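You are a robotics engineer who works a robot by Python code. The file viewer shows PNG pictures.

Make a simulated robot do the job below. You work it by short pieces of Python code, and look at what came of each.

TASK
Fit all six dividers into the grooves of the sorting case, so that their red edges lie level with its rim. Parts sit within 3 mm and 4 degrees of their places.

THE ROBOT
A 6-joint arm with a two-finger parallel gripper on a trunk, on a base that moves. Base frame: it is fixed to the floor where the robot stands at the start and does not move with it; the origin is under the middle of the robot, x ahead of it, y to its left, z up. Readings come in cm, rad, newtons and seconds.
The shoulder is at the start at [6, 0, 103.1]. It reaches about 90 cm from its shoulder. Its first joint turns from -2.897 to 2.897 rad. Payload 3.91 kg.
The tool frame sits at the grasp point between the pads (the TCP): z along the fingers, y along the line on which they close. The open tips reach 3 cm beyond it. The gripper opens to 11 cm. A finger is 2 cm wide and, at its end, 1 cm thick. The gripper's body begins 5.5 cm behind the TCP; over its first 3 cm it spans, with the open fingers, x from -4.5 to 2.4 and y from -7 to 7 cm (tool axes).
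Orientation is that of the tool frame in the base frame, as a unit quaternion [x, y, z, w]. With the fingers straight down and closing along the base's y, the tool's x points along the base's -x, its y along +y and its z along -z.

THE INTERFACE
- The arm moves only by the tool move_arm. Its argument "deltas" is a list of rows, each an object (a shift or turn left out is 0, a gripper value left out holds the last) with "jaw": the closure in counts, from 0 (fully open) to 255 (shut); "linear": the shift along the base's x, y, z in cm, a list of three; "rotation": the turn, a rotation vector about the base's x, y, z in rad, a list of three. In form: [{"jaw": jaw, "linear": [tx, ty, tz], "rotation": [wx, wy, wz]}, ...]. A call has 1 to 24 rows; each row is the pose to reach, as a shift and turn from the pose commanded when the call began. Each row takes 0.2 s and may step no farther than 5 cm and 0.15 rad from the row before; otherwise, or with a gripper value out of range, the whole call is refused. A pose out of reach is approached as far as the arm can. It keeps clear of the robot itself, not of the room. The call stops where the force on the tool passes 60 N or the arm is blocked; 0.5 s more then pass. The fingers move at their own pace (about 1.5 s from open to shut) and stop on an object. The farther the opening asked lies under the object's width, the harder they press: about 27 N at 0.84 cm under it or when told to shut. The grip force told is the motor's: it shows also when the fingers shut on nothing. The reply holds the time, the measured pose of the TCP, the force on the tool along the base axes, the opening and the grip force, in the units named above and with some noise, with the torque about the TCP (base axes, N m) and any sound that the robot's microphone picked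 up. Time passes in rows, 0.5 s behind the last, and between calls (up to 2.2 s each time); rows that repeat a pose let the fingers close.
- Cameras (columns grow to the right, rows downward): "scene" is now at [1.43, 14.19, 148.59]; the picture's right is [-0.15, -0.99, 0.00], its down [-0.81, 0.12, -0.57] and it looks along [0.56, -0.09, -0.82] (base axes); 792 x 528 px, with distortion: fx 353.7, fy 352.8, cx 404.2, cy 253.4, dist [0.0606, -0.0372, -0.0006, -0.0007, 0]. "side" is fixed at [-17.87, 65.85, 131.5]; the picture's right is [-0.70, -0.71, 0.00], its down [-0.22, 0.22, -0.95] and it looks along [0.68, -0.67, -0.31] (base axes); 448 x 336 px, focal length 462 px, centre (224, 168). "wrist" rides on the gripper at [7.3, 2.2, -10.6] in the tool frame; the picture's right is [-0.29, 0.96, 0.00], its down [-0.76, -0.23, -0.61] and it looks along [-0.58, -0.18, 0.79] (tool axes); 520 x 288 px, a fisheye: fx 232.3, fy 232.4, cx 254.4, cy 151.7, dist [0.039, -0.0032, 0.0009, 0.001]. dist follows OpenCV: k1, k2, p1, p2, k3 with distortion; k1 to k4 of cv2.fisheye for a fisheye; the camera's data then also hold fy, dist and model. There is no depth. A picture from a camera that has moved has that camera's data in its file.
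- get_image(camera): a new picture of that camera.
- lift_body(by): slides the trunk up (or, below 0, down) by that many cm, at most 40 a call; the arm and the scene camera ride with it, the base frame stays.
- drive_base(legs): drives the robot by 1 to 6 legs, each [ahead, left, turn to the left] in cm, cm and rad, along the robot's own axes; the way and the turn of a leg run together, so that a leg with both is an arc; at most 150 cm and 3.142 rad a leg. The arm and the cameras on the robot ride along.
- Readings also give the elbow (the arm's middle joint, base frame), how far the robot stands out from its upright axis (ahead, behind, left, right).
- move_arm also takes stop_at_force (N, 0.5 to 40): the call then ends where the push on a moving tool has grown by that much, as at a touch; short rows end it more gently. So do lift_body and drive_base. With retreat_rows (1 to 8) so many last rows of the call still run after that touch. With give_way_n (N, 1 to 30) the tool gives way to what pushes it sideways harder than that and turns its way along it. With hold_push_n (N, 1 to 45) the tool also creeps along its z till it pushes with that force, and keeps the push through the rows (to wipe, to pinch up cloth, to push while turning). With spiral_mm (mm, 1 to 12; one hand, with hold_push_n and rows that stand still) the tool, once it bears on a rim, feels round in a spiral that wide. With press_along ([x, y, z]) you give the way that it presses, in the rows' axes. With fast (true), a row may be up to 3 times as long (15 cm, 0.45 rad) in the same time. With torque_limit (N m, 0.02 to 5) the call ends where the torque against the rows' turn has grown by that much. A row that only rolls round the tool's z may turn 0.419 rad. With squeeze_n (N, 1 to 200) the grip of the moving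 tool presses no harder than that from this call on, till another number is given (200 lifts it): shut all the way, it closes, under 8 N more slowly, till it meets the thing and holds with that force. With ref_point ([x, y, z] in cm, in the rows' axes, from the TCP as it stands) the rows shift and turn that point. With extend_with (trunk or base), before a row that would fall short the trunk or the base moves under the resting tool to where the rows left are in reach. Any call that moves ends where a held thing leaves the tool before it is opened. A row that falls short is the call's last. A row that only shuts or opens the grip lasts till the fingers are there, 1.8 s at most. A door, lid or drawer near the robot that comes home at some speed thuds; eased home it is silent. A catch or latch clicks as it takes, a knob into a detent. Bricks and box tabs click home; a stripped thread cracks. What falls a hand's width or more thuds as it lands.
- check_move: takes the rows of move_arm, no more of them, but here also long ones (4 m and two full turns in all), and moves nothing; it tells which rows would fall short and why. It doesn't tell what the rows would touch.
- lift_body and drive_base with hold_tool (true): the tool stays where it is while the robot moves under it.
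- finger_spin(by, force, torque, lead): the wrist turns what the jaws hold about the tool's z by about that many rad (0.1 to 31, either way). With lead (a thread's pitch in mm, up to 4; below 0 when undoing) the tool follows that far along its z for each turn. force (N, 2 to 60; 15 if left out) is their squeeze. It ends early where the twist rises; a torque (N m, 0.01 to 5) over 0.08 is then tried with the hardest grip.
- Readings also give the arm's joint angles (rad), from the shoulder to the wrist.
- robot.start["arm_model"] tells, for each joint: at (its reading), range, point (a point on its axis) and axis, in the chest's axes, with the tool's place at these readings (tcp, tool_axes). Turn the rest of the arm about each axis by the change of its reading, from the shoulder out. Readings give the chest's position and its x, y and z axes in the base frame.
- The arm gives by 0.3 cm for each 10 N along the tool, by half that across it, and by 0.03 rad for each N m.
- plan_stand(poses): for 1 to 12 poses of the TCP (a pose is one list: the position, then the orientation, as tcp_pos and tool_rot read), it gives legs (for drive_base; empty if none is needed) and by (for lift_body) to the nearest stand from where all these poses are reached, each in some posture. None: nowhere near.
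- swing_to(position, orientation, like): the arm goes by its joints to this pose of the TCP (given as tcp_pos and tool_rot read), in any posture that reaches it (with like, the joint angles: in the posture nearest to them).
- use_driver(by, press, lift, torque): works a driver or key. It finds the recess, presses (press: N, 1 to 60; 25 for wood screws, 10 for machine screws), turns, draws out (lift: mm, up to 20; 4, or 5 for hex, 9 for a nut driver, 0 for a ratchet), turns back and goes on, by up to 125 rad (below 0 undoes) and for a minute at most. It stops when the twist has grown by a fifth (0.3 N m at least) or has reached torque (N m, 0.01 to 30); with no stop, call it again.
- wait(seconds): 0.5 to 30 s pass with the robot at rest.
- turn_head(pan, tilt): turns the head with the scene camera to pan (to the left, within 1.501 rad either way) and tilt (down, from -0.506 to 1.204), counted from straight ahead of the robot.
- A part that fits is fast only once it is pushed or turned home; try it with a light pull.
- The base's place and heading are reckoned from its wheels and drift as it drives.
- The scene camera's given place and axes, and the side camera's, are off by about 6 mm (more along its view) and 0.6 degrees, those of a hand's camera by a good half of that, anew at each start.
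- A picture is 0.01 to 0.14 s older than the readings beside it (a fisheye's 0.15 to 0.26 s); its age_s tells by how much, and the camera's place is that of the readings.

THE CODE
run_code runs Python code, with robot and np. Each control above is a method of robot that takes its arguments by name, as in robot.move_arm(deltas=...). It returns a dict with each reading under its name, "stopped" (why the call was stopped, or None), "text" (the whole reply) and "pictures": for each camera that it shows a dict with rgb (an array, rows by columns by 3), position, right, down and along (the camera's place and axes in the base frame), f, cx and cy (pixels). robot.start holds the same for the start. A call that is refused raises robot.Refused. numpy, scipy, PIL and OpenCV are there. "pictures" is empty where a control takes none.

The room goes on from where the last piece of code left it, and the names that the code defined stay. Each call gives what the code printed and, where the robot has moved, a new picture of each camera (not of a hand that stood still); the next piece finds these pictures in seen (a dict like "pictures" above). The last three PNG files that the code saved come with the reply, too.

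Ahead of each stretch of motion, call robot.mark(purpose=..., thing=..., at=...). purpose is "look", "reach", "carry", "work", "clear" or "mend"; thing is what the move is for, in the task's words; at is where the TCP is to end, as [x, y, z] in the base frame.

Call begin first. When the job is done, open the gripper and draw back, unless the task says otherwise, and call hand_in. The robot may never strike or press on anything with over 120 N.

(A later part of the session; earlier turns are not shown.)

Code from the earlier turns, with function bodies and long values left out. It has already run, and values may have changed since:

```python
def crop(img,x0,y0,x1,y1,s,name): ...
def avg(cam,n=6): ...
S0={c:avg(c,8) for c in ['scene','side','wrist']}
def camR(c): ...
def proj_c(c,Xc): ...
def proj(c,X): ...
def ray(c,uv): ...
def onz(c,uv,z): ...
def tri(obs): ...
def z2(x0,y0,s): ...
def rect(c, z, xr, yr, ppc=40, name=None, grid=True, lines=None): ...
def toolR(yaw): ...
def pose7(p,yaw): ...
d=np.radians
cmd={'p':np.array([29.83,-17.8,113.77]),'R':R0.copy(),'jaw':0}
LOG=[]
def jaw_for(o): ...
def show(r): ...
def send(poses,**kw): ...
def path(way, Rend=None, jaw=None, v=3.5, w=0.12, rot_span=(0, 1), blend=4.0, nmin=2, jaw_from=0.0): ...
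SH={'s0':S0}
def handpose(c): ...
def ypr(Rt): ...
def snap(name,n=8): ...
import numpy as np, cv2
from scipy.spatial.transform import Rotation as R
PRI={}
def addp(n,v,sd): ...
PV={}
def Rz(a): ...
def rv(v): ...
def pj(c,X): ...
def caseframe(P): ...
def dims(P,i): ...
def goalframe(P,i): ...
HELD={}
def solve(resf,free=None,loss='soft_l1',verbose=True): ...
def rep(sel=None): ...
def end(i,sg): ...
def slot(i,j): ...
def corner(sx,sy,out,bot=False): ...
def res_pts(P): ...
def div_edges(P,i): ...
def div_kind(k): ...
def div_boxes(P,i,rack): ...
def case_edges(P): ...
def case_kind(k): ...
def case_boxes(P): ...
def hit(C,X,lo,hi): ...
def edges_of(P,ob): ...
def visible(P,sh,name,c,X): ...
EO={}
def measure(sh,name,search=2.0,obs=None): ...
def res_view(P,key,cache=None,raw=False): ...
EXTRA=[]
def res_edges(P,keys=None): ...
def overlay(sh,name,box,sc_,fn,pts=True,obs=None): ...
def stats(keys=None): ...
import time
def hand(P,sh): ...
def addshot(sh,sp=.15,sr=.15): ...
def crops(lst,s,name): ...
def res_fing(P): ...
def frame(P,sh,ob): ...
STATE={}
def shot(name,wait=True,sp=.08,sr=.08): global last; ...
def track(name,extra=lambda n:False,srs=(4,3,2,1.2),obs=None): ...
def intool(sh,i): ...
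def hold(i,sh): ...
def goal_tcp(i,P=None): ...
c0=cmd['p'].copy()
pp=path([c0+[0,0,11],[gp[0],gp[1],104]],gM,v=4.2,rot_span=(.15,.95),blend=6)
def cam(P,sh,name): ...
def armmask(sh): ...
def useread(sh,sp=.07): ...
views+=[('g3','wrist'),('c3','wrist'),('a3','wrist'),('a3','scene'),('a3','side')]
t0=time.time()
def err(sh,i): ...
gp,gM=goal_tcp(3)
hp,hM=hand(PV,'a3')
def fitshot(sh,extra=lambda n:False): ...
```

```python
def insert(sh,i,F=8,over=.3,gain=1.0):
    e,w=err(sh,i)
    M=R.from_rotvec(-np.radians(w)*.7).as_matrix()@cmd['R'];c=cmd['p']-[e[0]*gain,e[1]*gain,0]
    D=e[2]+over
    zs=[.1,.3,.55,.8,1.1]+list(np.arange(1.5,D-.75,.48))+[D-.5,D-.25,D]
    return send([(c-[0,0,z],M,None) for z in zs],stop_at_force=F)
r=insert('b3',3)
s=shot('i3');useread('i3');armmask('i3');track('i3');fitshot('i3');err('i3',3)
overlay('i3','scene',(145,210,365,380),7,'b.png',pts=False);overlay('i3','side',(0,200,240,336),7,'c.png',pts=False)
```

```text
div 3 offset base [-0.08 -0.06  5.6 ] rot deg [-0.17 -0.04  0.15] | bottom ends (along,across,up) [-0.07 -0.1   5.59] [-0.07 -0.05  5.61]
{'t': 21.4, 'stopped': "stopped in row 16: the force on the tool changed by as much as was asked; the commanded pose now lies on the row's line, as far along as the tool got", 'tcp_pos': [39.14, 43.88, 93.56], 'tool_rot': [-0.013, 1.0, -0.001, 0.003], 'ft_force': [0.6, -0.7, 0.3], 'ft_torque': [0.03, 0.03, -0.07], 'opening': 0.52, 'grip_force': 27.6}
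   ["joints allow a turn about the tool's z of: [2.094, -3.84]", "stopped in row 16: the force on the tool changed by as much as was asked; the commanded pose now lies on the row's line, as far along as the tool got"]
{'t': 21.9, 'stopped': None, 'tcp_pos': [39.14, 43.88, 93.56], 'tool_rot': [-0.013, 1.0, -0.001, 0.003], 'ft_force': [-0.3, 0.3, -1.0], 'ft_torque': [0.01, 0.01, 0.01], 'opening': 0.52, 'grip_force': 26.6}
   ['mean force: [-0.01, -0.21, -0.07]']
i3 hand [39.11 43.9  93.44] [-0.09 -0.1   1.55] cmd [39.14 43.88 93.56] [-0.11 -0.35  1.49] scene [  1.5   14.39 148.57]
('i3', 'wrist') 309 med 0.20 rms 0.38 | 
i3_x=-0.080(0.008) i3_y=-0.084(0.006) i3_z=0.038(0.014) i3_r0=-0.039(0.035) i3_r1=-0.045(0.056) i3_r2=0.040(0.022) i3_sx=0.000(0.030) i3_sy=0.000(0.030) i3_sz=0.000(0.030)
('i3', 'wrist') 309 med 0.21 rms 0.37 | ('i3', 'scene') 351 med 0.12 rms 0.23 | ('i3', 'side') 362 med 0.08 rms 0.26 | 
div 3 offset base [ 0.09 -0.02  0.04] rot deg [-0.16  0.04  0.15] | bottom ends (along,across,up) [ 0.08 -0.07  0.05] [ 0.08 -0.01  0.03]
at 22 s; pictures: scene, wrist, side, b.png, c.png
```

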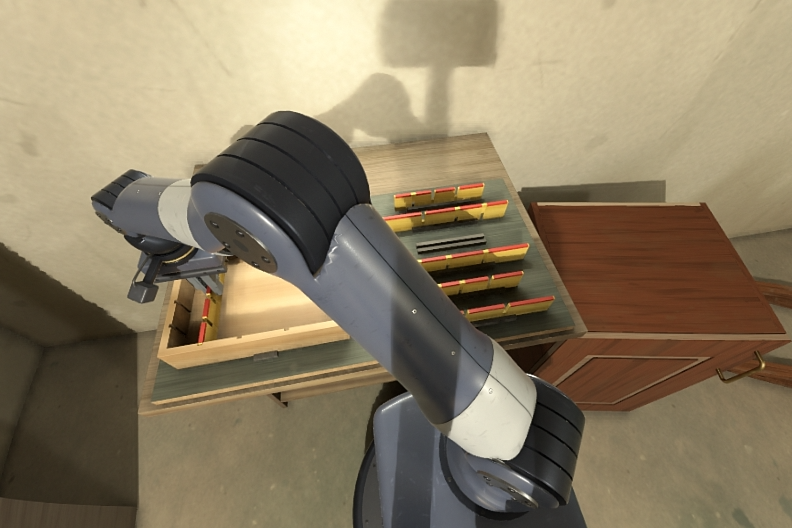

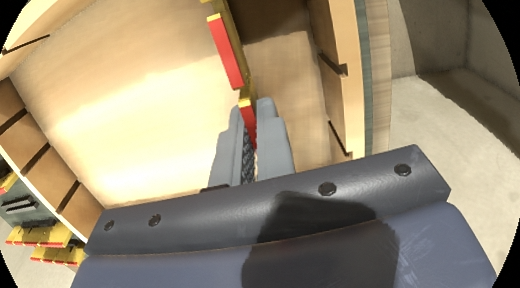

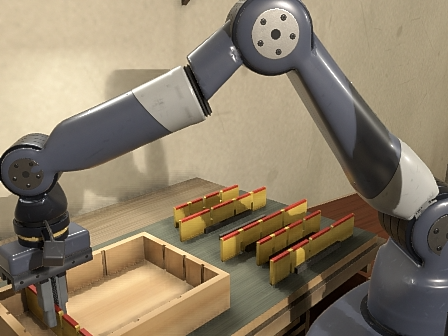

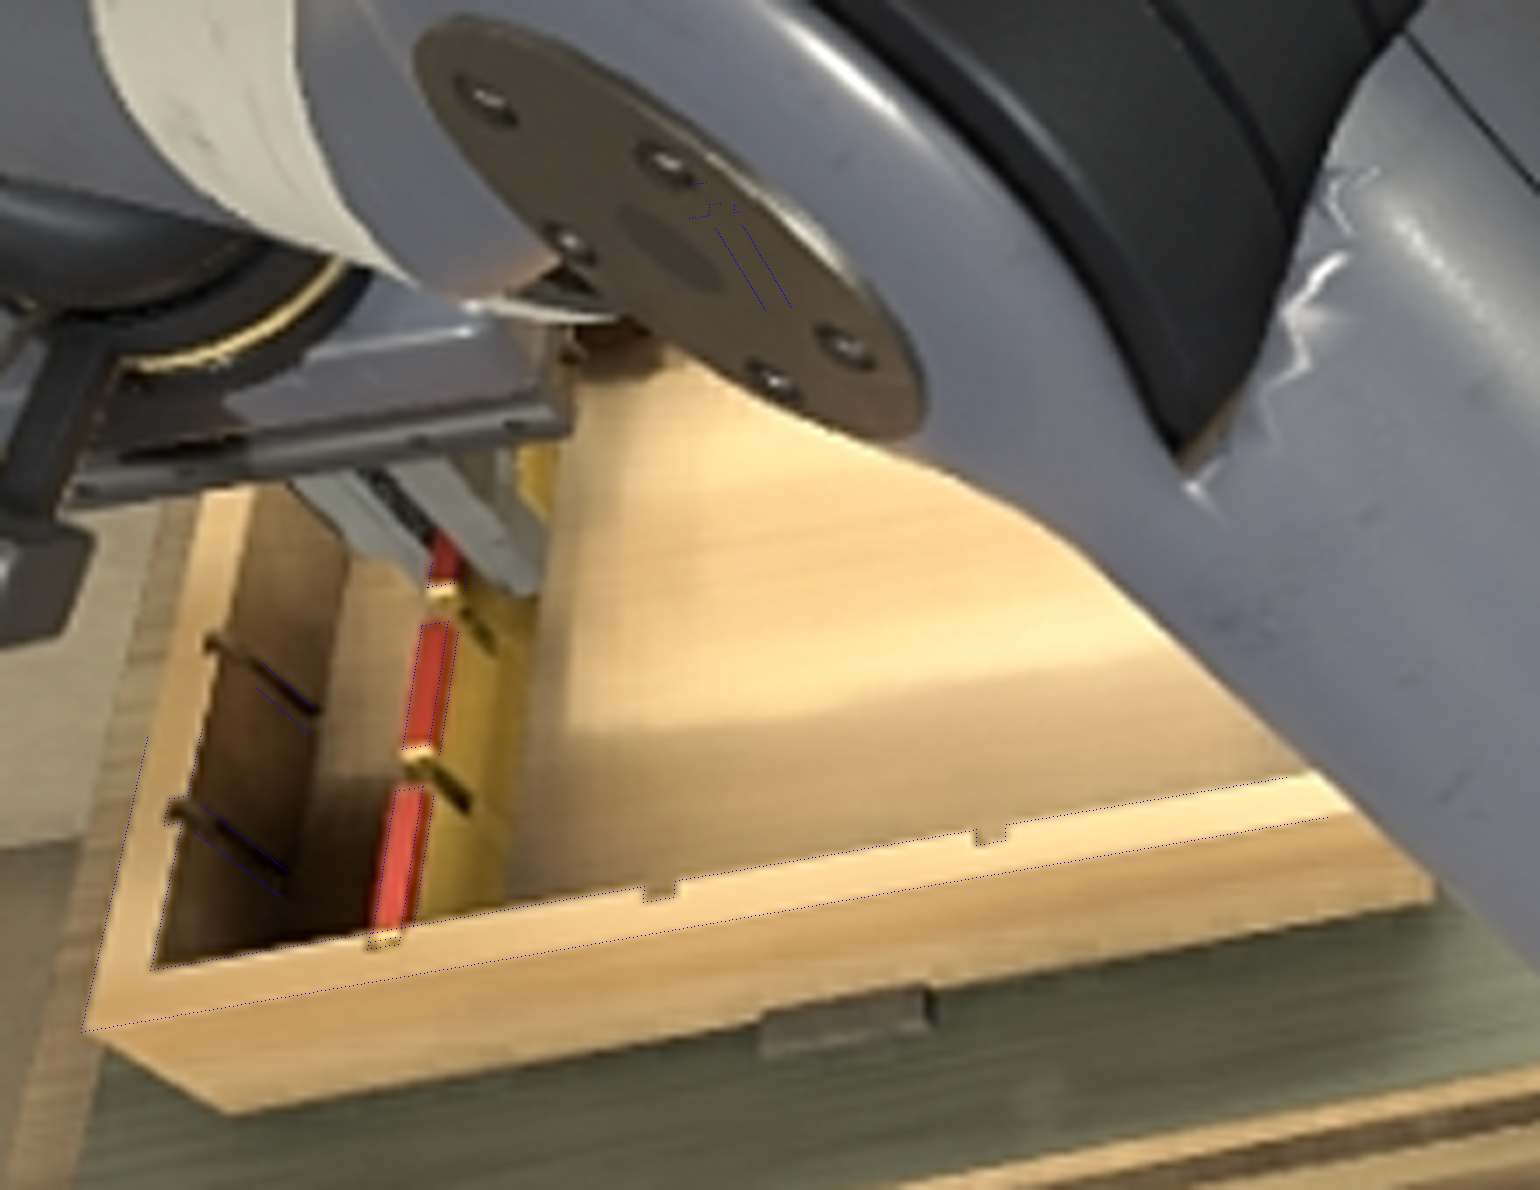

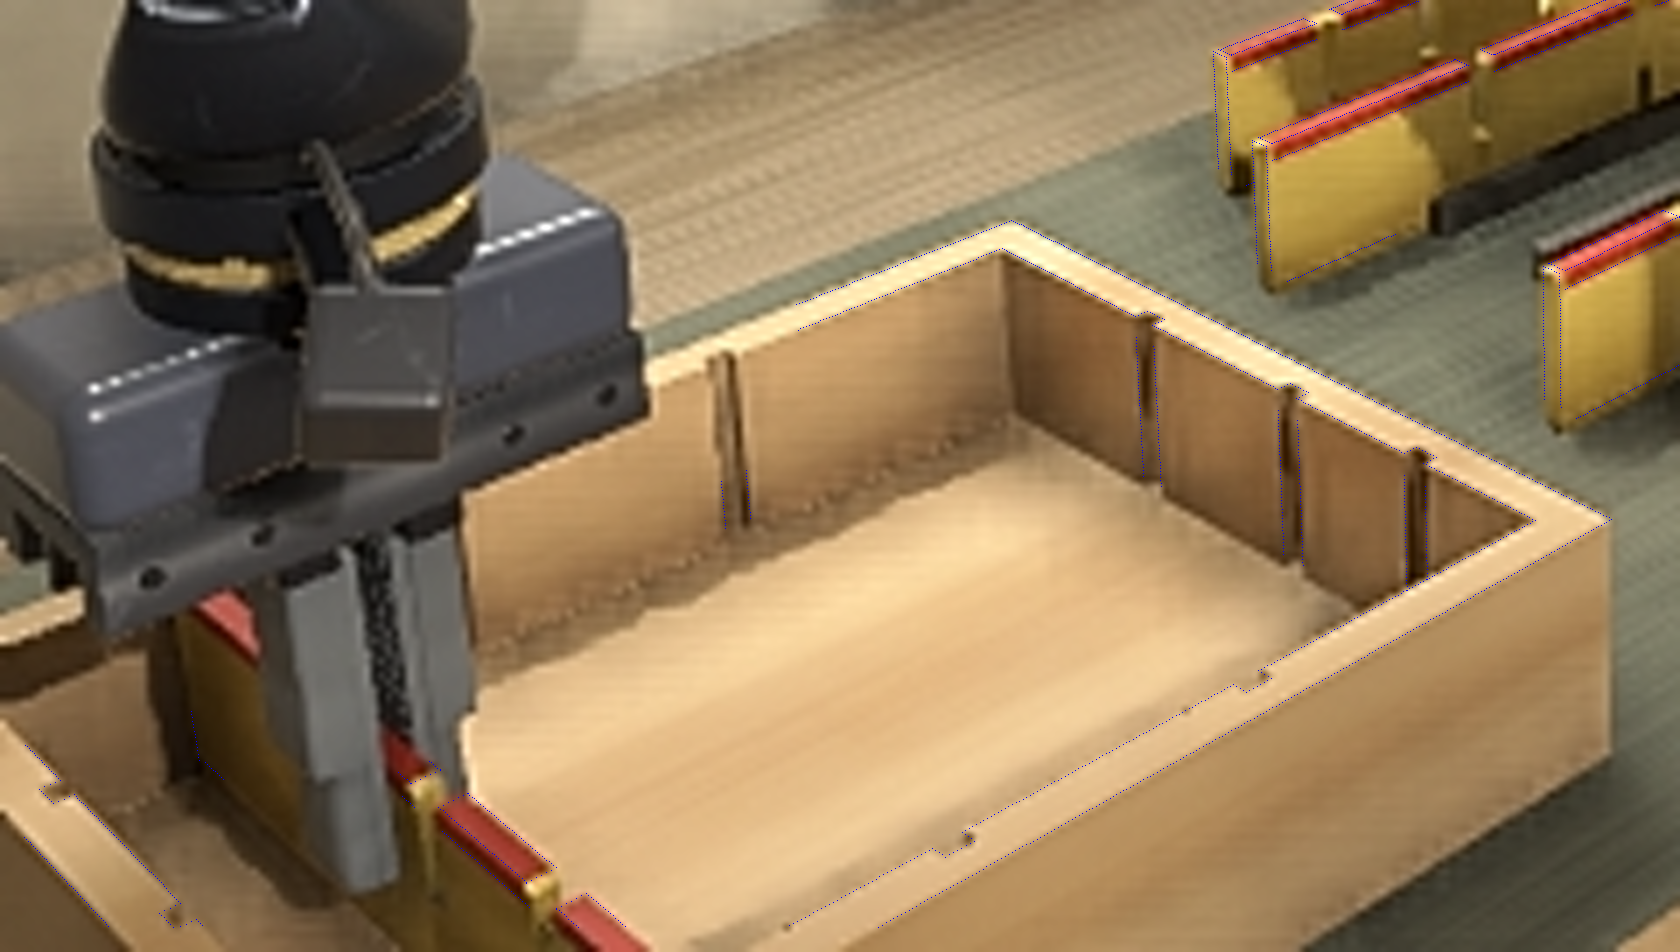

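```python
def placed(i):
    STATE[i]='in'
    for k in 'xyz': addp(f'i{i}{k}',0,.1)
    addp(f'i{i}rx',0,d(.7));addp(f'i{i}ry',0,d(.3));addp(f'i{i}rz',0,d(.3))
def grasp_pose(i,u,flip=False):
    o=np.array([PV[f'd{i}x'],PV[f'd{i}y'],92.25]);a=PV[f'd{i}a']
    return o+Rz(a)@[u,0,0],toolR(a+(np.pi if flip else 0))
def release(i,thing):
    robot.mark(purpose='clear',thing=thing,at=[float(v) for v in cmd['p']])
    r=send([(cmd['p'].copy(),cmd['R'],jaw_for(2.6))]);placed(i);return r
release(3,'first short divider')
gp,gM=grasp_pose(6,.3);print(gp,ypr(gM))
c0=cmd['p'].copy()
pp=path([c0+[0,0,8.5],gp+[0,0,9.5],gp+[0,0,4.5]],gM,v=4.2,rot_span=(.13,.85),blend=4.5)
print(len(pp));print(np.array([np.r_[p,ypr(M)[2]] for p,M,j in pp]))
```

```text
{'t': 22.4, 'stopped': None, 'tcp_pos': [39.04, 43.78, 93.53], 'tool_rot': [-0.013, 1.0, -0.002, 0.003], 'ft_force': [0.4, -0.3, 0.1], 'ft_torque': [-0.05, 0.05, 0.0], 'opening': 2.63, 'grip_force': 0.1}
   ['mean force: [-0.1, -0.07, 0.14]', "joints allow a turn about the tool's z of: [2.094, -3.84]"]
[27.13 -3.25 92.25] [  0.     0.   -88.65]
24
[[ 39.14  43.88  93.83   1.49]
 [ 39.14  43.88  94.65   1.49]
 [ 39.14  43.88  96.01   1.49]
 [ 39.14  43.87  97.91   1.49]
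 [ 38.99  43.29 100.26   1.49]
 [ 38.4   40.96 101.89  -3.1 ]
 [ 37.59  37.81 102.02 -10.06]
 [ 36.79  34.65 102.   -17.01]
 [ 35.98  31.48 101.98 -23.97]
 [ 35.18  28.32 101.96 -30.92]
 [ 34.37  25.16 101.94 -37.88]
 [ 33.56  22.   101.92 -44.83]
 [ 32.76  18.84 101.9  -51.79]
 [ 31.95  15.67 101.87 -58.74]
 [ 31.15  12.51 101.85 -65.7 ]
 [ 30.34   9.35 101.83 -72.65]
 [ 29.53   6.19 101.81 -79.61]
 [ 28.73   3.02 101.79 -86.56]
 [ 27.99   0.13 101.7  -88.65]
 [ 27.44  -2.02 100.76 -88.65]
 [ 27.2   -2.99  99.17 -88.65]
 [ 27.13  -3.23  97.84 -88.65]
 [ 27.13  -3.25  97.02 -88.65]
 [ 27.13  -3.25  96.75 -88.65]]
at 22 s; pictures: scene, wrist, side
```

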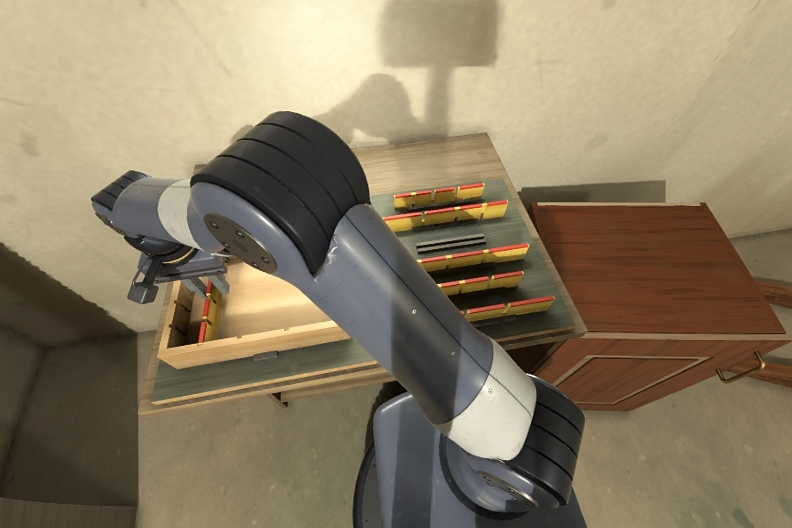

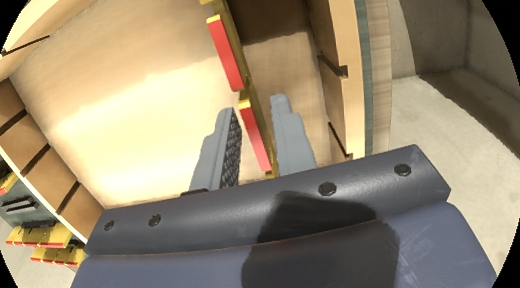

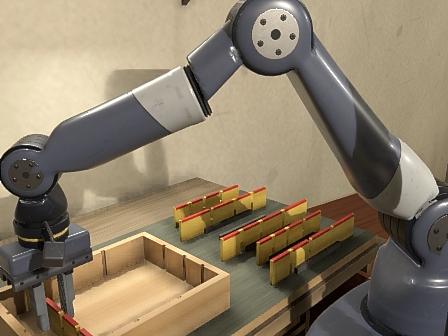

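```python
def rows_of(poses): return [{'linear':[float(v) for v in (np.array(p)-cmd['p'])],'rotation':[float(v) for v in R.from_matrix(M@cmd['R'].T).as_rotvec()]} for p,M,j in poses]
def steps(pp):
    Pp=np.array([cmd['p']]+[p for p,M,j in pp]);Ms=[cmd['R']]+[M for p,M,j in pp]
    return len(pp),np.linalg.norm(np.diff(Pp,axis=0),axis=1).max(),max(np.linalg.norm(R.from_matrix(b@a.T).as_rotvec()) for a,b in zip(Ms,Ms[1:]))
pp=path([c0+[0,0,8.5],gp+[0,0,9.5],gp],gM,jaw=jaw_for(3.2),jaw_from=.2,v=4.2,w=.135,rot_span=(.11,.85),blend=4.5)
print(steps(pp));ck=robot.check_move(deltas=rows_of(pp))['text'];print(ck)
assert 'every row' in ck
robot.mark(purpose='reach',thing='first long divider',at=[float(v) for v in gp])
r=send(pp)
s=shot('g6');useread('g6');track('g6');intool('g6',6)
overlay('g6','wrist',(100,0,520,210),4,'a.png')
```

```text
(21, np.float64(4.015316723450802), np.float64(0.13498014325306795))
every row is in reach
{'t': 27.5, 'stopped': None, 'tcp_pos': [27.1, -3.3, 92.15], 'tool_rot': [0.699, 0.715, 0.002, -0.002], 'ft_force': [0.5, 0.1, -0.8], 'ft_torque': [0.01, 0.01, 0.0], 'opening': 3.24, 'grip_force': 0.0}
   ["joints allow a turn about the tool's z of: [1.571, -4.363]"]
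{'t': 28.0, 'stopped': None, 'tcp_pos': [27.1, -3.26, 92.13], 'tool_rot': [0.699, 0.715, 0.002, -0.002], 'ft_force': [0.4, -0.2, -0.3], 'ft_torque': [0.0, -0.01, 0.0], 'opening': 3.24, 'grip_force': 0.1}
   ['mean force: [-0.35, -0.02, 0.07]']
g6 hand [27.   -3.21 92.17] [  0.32  -0.06 -88.67] cmd [27.13 -3.25 92.25] [  0.    -0.   -88.65] scene [  1.43  14.22 148.59]
('g6', 'wrist') 238 med 0.16 rms 0.27 | 
g6_x=0.124(0.004) g6_y=-0.089(0.007) g6_z=-0.012(0.012) g6_r0=0.035(0.058) g6_r1=-0.025(0.048) g6_r2=0.057(0.029)
div 6 in tool [0.35 0.   0.21] yaw diff (div-tool) -0.04
at 28 s; pictures: scene, wrist, side, a.png
```

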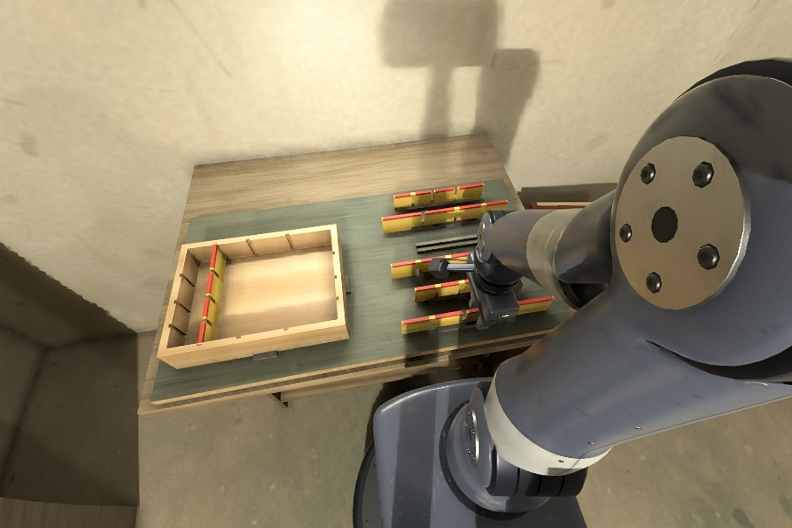

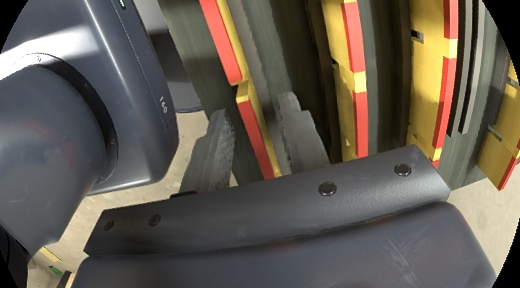

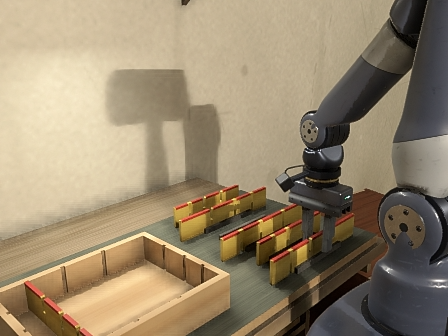

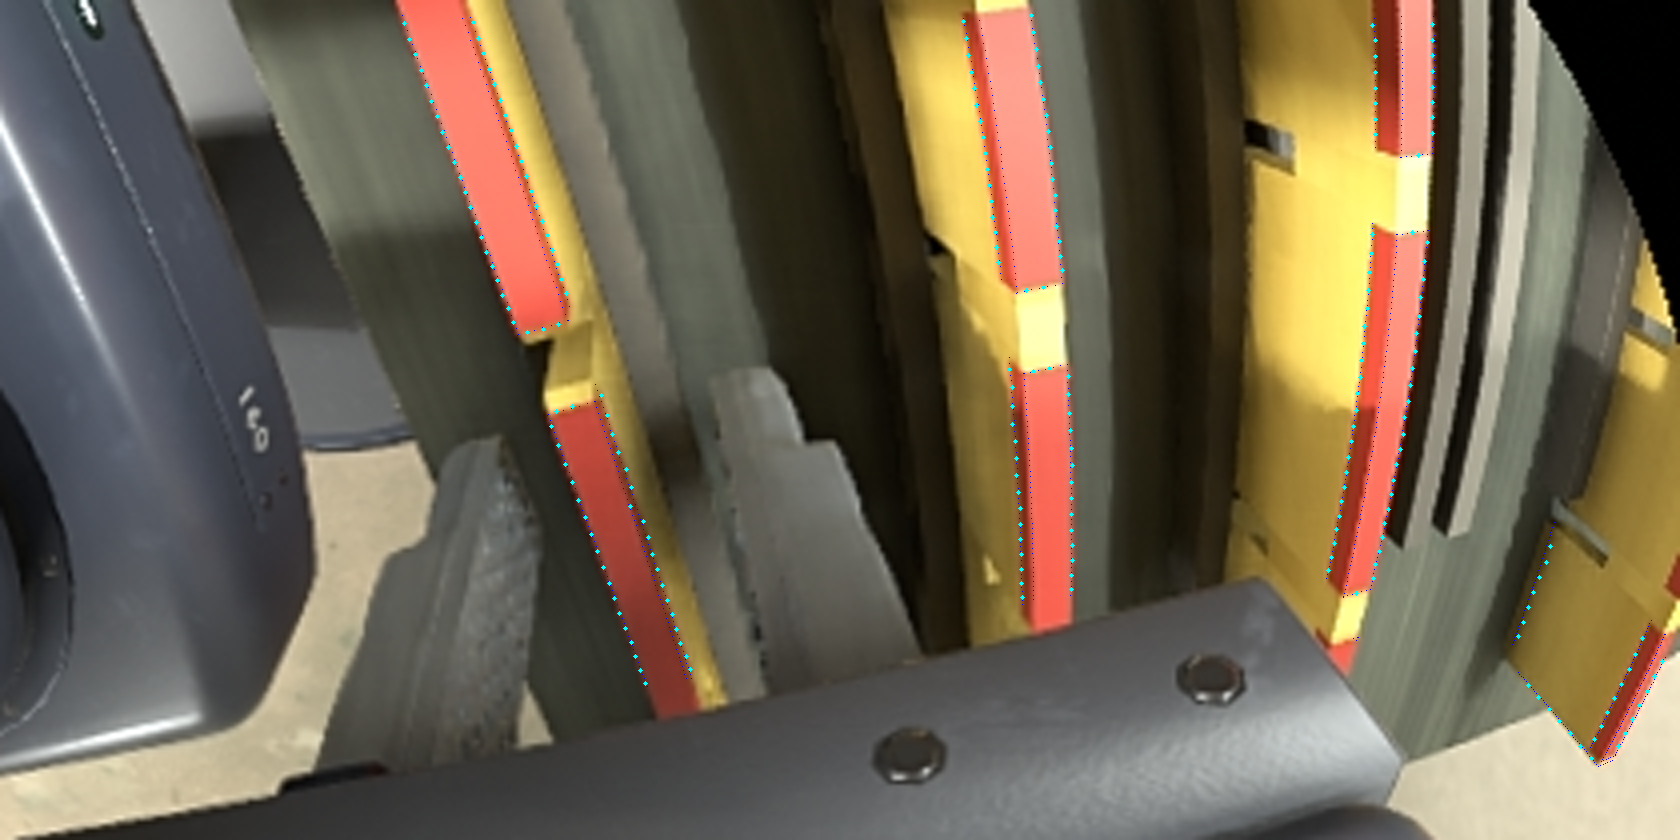

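```python
r=send([(cmd['p'].copy(),cmd['R'],255)])
s=shot('c6',wait=False);useread('c6');track('c6');intool('c6',6)
assert .35<r['opening']<.7 and r['grip_force']>20
hold(6,'c6')
gp,gM=goal_tcp(6);print(gp,ypr(gM))
robot.mark(purpose='carry',thing='first long divider',at=[float(v) for v in gp])
c0=cmd['p'].copy()
pp=path([c0+[0,0,10.5],gp+[0,0,9.5],gp+[0,0,5.65]],gM,v=3.8,rot_span=(.15,.9),blend=5)
print(steps(pp))
r=send(pp)
s=shot('b6');useread('b6');armmask('b6');track('b6');err('b6',6);fitshot('b6',lambda n:n.startswith('k6'));err('b6',6);rep(lambda n:n.startswith('k6'))
overlay('b6','wrist',(100,0,520,210),4,'a.png');overlay('b6','scene',(145,210,365,380),7,'b.png',pts=False);overlay('b6','side',(0,200,240,336),7,'c.png',pts=False)
```

```text
{'t': 28.7, 'stopped': None, 'tcp_pos': [27.05, -3.31, 92.13], 'tool_rot': [0.699, 0.715, 0.002, -0.002], 'ft_force': [-0.1, 0.8, 0.7], 'ft_torque': [-0.02, 0.01, 0.02], 'opening': 0.53, 'grip_force': 27.2}
   ['mean force: [0.21, 0.06, 0.37]', "joints allow a turn about the tool's z of: [1.571, -4.363]"]
c6 hand [27.01 -3.17 92.15] [  0.3   -0.06 -88.67] cmd [27.13 -3.25 92.25] [  0.    -0.   -88.65] scene [  1.43  14.22 148.59]
('c6', 'wrist') 209 med 0.14 rms 0.27 | 
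c6_x=0.118(0.004) c6_y=-0.084(0.007) c6_z=-0.003(0.012) c6_r0=0.037(0.058) c6_r1=-0.004(0.048) c6_r2=0.067(0.030)
div 6 in tool [0.3 0.  0.2] yaw diff (div-tool) -0.04
k6 [0.3 0.  0.2] [ 0.07 -0.33  0.04]
[32.16 34.86 93.26] [  0.33   0.01 -88.58]
(18, np.float64(3.6484470431797025), np.float64(0.0005828385963198392))
{'t': 33.4, 'stopped': None, 'tcp_pos': [32.22, 34.86, 98.74], 'tool_rot': [0.699, 0.715, 0.001, -0.001], 'ft_force': [0.4, -0.4, -0.2], 'ft_torque': [0.01, -0.01, 0.0], 'opening': 0.52, 'grip_force': 27.1}
   ["joints allow a turn about the tool's z of: [0.524, -5.411]"]
{'t': 33.9, 'stopped': None, 'tcp_pos': [32.22, 34.86, 98.73], 'tool_rot': [0.699, 0.715, 0.001, -0.001], 'ft_force': [-0.4, -0.2, -0.7], 'ft_torque': [0.01, 0.0, 0.01], 'opening': 0.52, 'grip_force': 27.0}
   ['mean force: [-0.39, 0.54, -0.62]']
b6 hand [32.15 34.87 98.86] [  0.24   0.07 -88.6 ] cmd [32.16 34.86 98.91] [  0.33   0.01 -88.58] scene [  1.47  14.34 148.58]
('b6', 'wrist') 224 med 0.17 rms 0.27 | 
b6_x=-0.068(0.015) b6_y=-0.068(0.012) b6_z=-0.072(0.017) b6_r0=0.013(0.067) b6_r1=0.055(0.072) b6_r2=-0.015(0.032) b6_sx=0.000(0.030) b6_sy=0.000(0.030) b6_sz=0.000(0.030)
div 6 offset base [-0.07 -0.05  5.53] rot deg [-0.08  0.12 -0.04] | bottom ends (along,across,up) [ 0.06 -0.08  5.51] [ 0.06 -0.1   5.55]
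('b6', 'wrist') 224 med 0.17 rms 0.26 | ('b6', 'scene') 188 med 0.14 rms 0.27 | ('b6', 'side') 366 med 0.08 rms 0.22 | 
div 6 offset base [-0.08 -0.06  5.52] rot deg [-0.12  0.06 -0.02] | bottom ends (along,across,up) [ 0.06 -0.08  5.49] [ 0.06 -0.09  5.54]
k6x=0.307(0.008) k6y=0.000(0.007) k6z=0.203(0.014) k6rx=-0.019(0.096) k6ry=-0.361(0.069) k6rz=0.002(0.053)
at 34 s; pictures: scene, wrist, side, a.png, b.png, c.png
```

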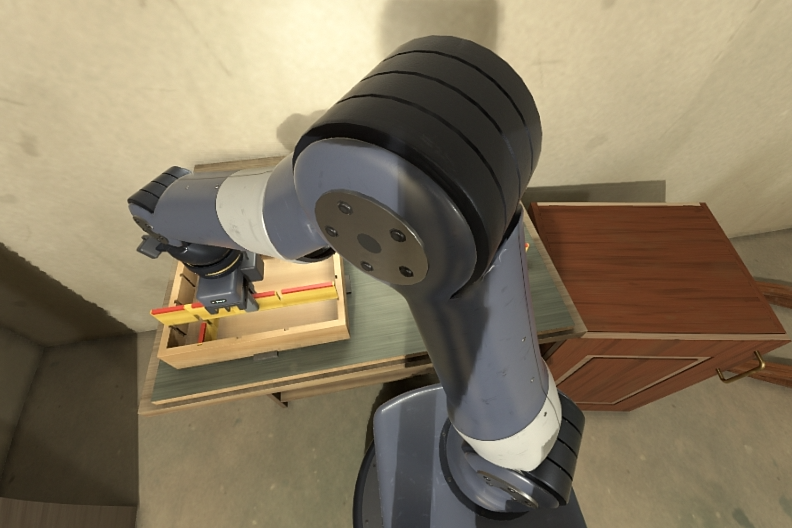

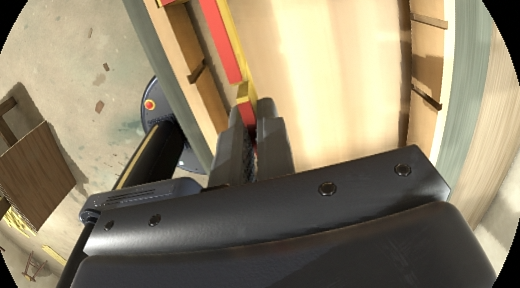

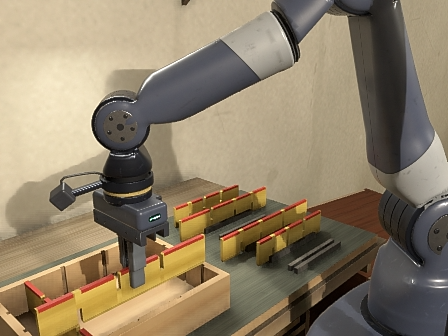

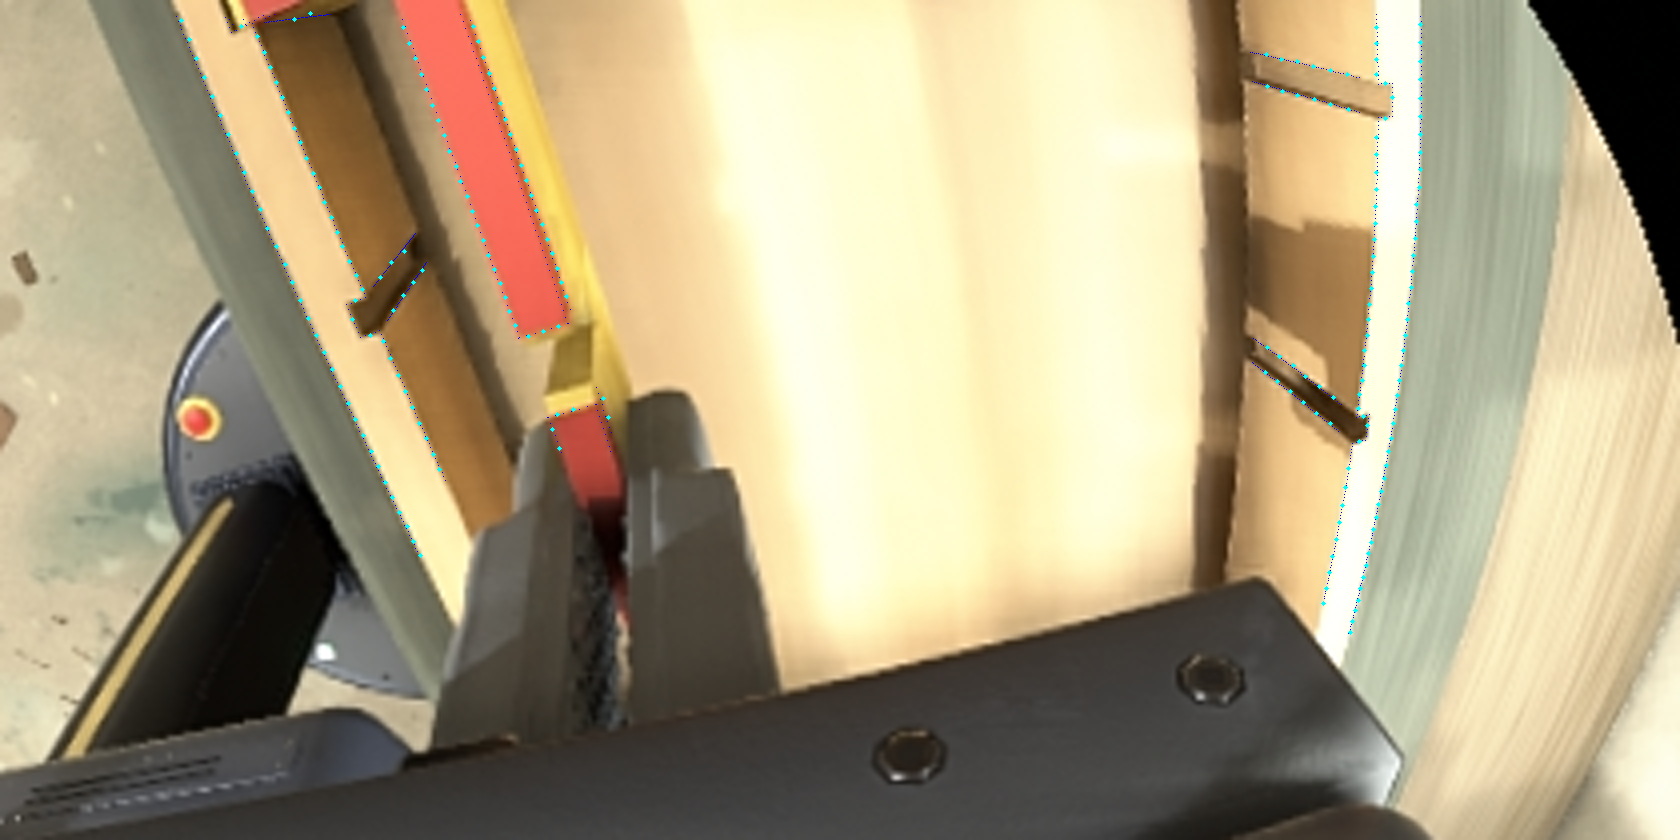

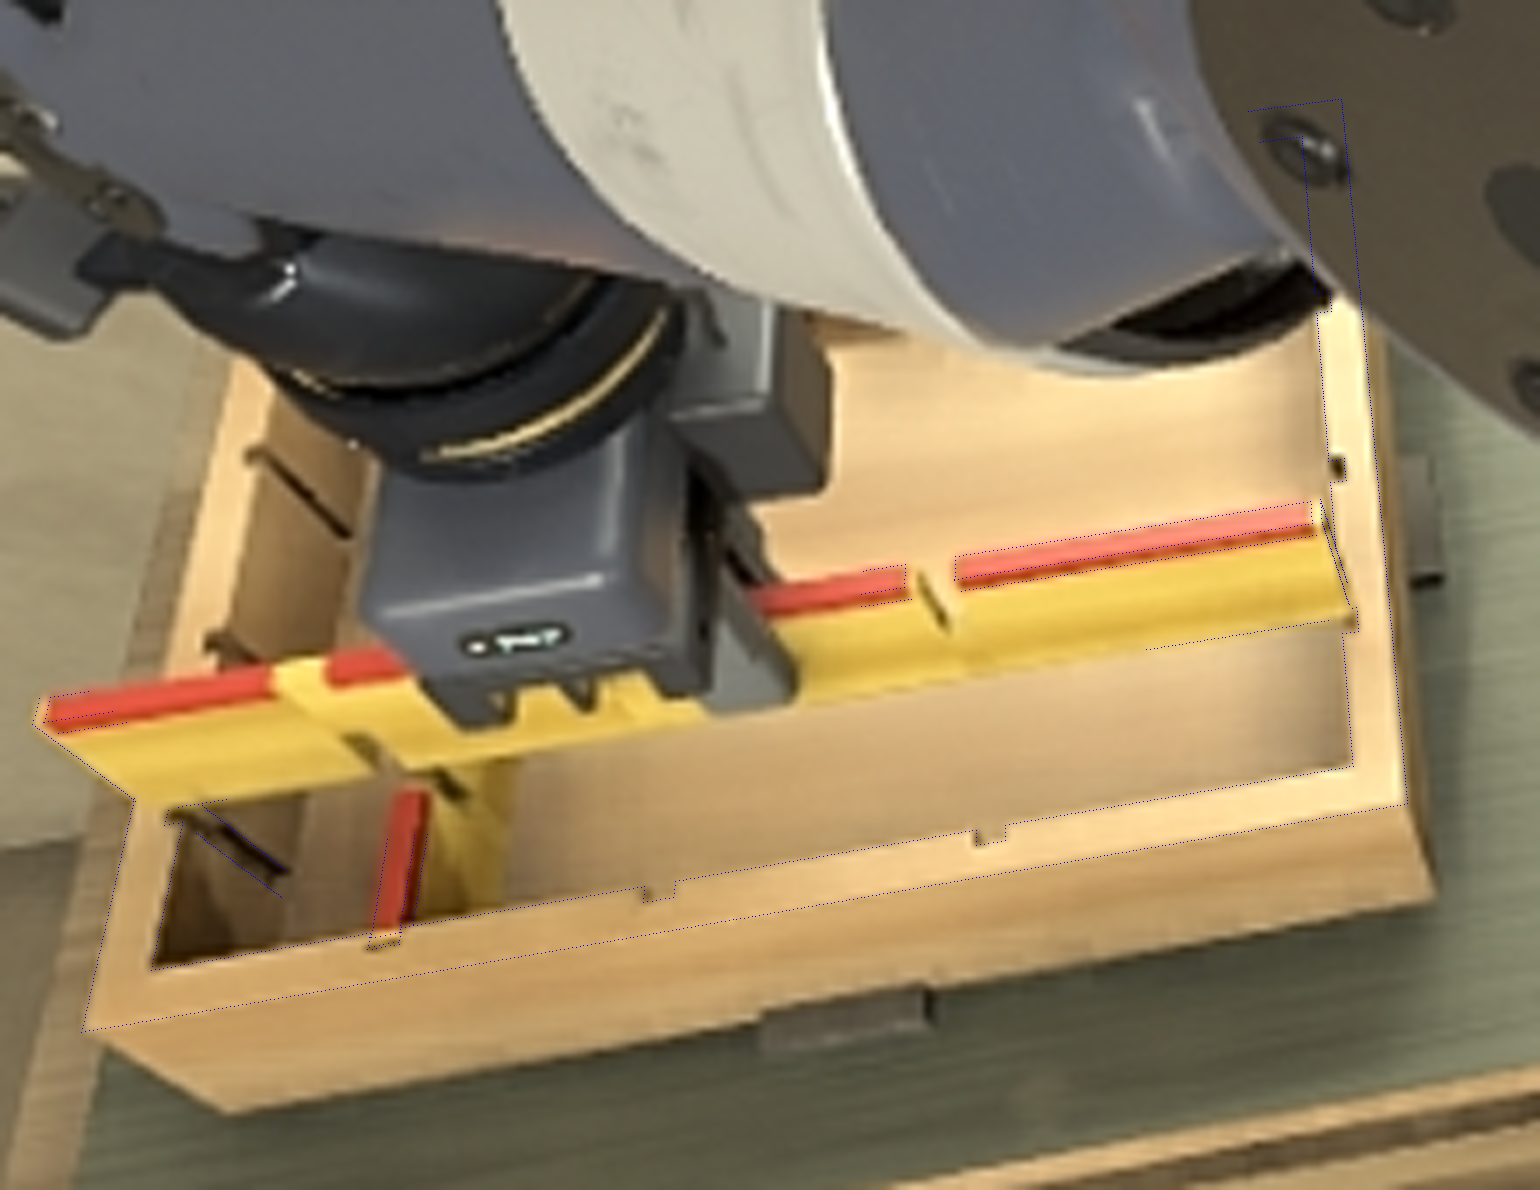

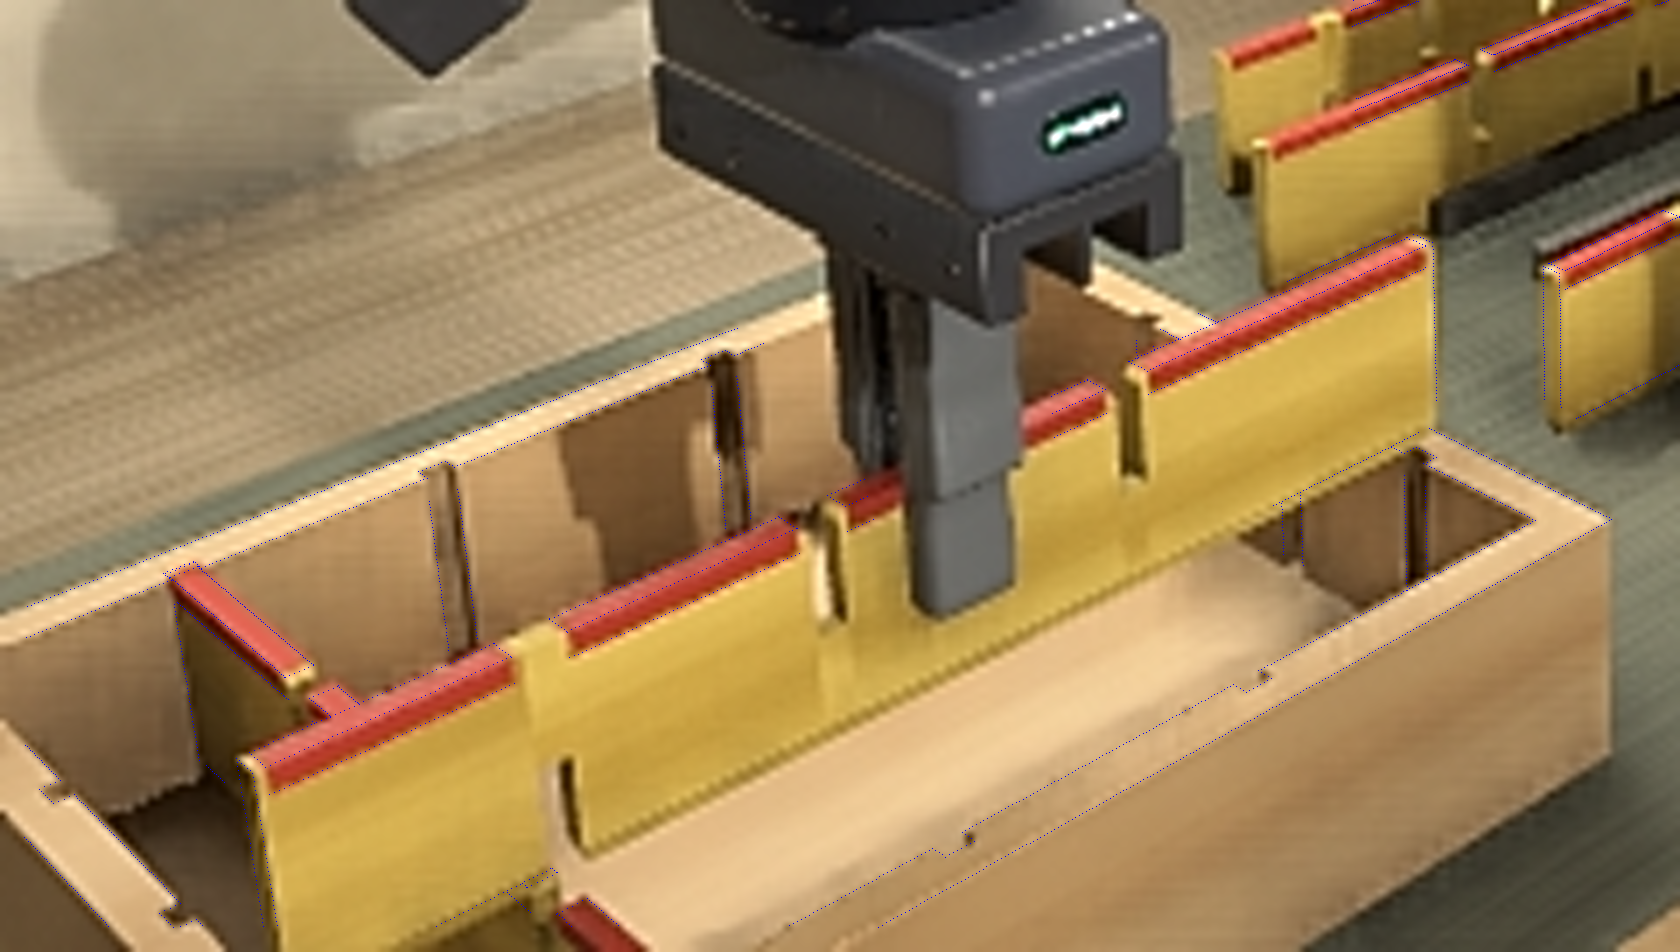

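```python
armmask('g6');measure('g6','scene',1.3);measure('g6','side',1.3)
t0=time.time();solve(res_edges,loss='cauchy');print(time.time()-t0)
rep(lambda n:not(n[:2] in SH and n[2:3]=='_'))
err('b6',3);e,w=err('b6',6)
assert np.abs(e[:2]).max()<.2
r=insert('b6',6,gain=.85)
s=shot('i6');useread('i6');armmask('i6');track('i6');fitshot('i6');err('i6',6)
overlay('i6','scene',(145,210,365,380),6,'b.png',pts=False);overlay('i6','side',(0,200,240,336),6,'c.png',pts=False)
```

```text
n 8543 median|r| 0.23 rms 0.65
5.541691780090332
wrist_r0=-0.286(0.055) wrist_p0=-0.105(0.013) wrist_r1=-0.020(0.063) wrist_p1=0.232(0.048) wrist_r2=0.447(0.037) wrist_p2=0.567(0.075) wrist_f=0.000(0.001) scene_r0=-0.501(0.035) scene_p0=-0.196(0.054) scene_r1=-0.176(0.039) scene_p1=-0.122(0.066) scene_r2=-0.355(0.035) scene_p2=-0.027(0.119) scene_f=-0.001(0.001) side_r0=-0.082(0.018) side_p0=0.059(0.065) side_r1=0.197(0.043) side_p1=0.049(0.086) side_r2=-0.365(0.020) side_p2=-0.026(0.109) side_f=0.001(0.001) wrist_cx=-1.115(0.258) wrist_cy=-0.003(0.217) zt=87.331(0.091) h=4.625(0.012) t=0.641(0.012) Ls=20.646(0.027) Ll=27.628(0.034) s0=-6.001(0.008) s1=-1.511(0.006) s2=3.998(0.007) l0=-8.493(0.010) l1=-2.504(0.007) l2=4.975(0.008) me=0.223(0.013) ms=0.551(0.002) hr=0.544(0.004) sw=0.800(0.200) cx=38.211(0.030) cy=35.361(0.031) ca=1.325(0.043) zr=93.061(0.090) a=19.983(0.021) b=26.998(0.027) w=1.204(0.005) gw=0.684(0.010) gd=0.401(0.005) d1x=57.132(0.034) d1y=-2.249(0.039) d1a=-88.665(0.062) d2x=51.125(0.030) d2y=-2.353(0.037) d2a=91.391(0.050) d3x=45.072(0.027) d3y=-2.517(0.035) d3a=-88.691(0.058) d4x=39.101(0.026) d4y=-2.656(0.034) d4a=-88.713(0.047) d5x=33.105(0.026) d5y=-2.791(0.034) d5a=-88.699(0.049) d6x=27.108(0.027) d6y=-2.924(0.034) d6a=-88.726(0.047) tr=-0.016(0.006) gw2=0.712(0.006) fax=0.987(0.012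) faz=2.997(0.075) fay=0.088(0.015) fcx=0.942(0.034) fcy=1.504(0.023) fcz=0.204(0.095) k3x=1.012(0.025) k3y=-0.024(0.010) k3z=0.358(0.087) k3rx=0.041(0.093) k3ry=0.202(0.081) k3rz=0.038(0.055) i3x=0.020(0.025) i3y=0.004(0.011) i3z=0.061(0.014) i3rx=0.474(0.402) i3ry=-0.043(0.102) i3rz=0.150(0.070) k6x=0.306(0.027) k6y=0.003(0.011) k6z=0.204(0.088) k6rx=-0.021(0.097) k6ry=-0.354(0.076) k6rz=0.024(0.059)
div 3 offset base [0.02 0.   0.06] rot deg [ 0.47 -0.03  0.15] | bottom ends (along,across,up) [0.02 0.02 0.05] [0.02 0.07 0.07]
div 6 offset base [-0.09 -0.06  5.52] rot deg [-0.11  0.05  0.01] | bottom ends (along,across,up) [ 0.07 -0.09  5.5 ] [ 0.07 -0.09  5.55]
div 6 offset base [-0.09 -0.06  5.52] rot deg [-0.11  0.05  0.01] | bottom ends (along,across,up) [ 0.07 -0.09  5.5 ] [ 0.07 -0.09  5.55]
{'t': 37.9, 'stopped': "stopped in row 16: the force on the tool changed by as much as was asked; the commanded pose now lies on the row's line, as far along as the tool got", 'tcp_pos': [32.23, 34.88, 93.42], 'tool_rot': [0.698, 0.716, 0.003, -0.002], 'ft_force': [-0.1, -0.1, -0.6], 'ft_torque': [-0.03, 0.0, 0.01], 'opening': 0.52, 'grip_force': 26.9}
   ["joints allow a turn about the tool's z of: [0.524, -5.411]", "stopped in row 16: the force on the tool changed by as much as was asked; the commanded pose now lies on the row's line, as far along as the tool got"]
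{'t': 38.4, 'stopped': None, 'tcp_pos': [32.25, 34.88, 93.44], 'tool_rot': [0.698, 0.716, 0.003, -0.002], 'ft_force': [0.4, 0.0, 0.0], 'ft_torque': [0.0, -0.01, 0.01], 'opening': 0.52, 'grip_force': 27.3}
   ['mean force: [0.09, 0.05, -0.03]']
i6 hand [32.27 34.91 93.42] [  0.34  -0.18 -88.74] cmd [32.23 34.88 93.42] [  0.41  -0.08 -88.54] scene [  1.47  14.35 148.57]
('i6', 'wrist') 263 med 0.18 rms 0.28 | 
i6_x=-0.092(0.009) i6_y=-0.010(0.006) i6_z=-0.091(0.013) i6_r0=-0.023(0.062) i6_r1=-0.001(0.062) i6_r2=0.091(0.028) i6_sx=0.000(0.030) i6_sy=0.000(0.030) i6_sz=0.000(0.030)
('i6', 'wrist') 264 med 0.19 rms 0.28 | ('i6', 'scene') 203 med 0.11 rms 0.21 | ('i6', 'side') 320 med 0.10 rms 0.25 | 
div 6 offset base [-0.03 -0.02  0.08] rot deg [-0.07 -0.17  0.  ] | bottom ends (along,across,up) [ 0.02 -0.01  0.06] [ 0.02 -0.01  0.09]
at 38 s; pictures: scene, wrist, side, b.png, c.png
```

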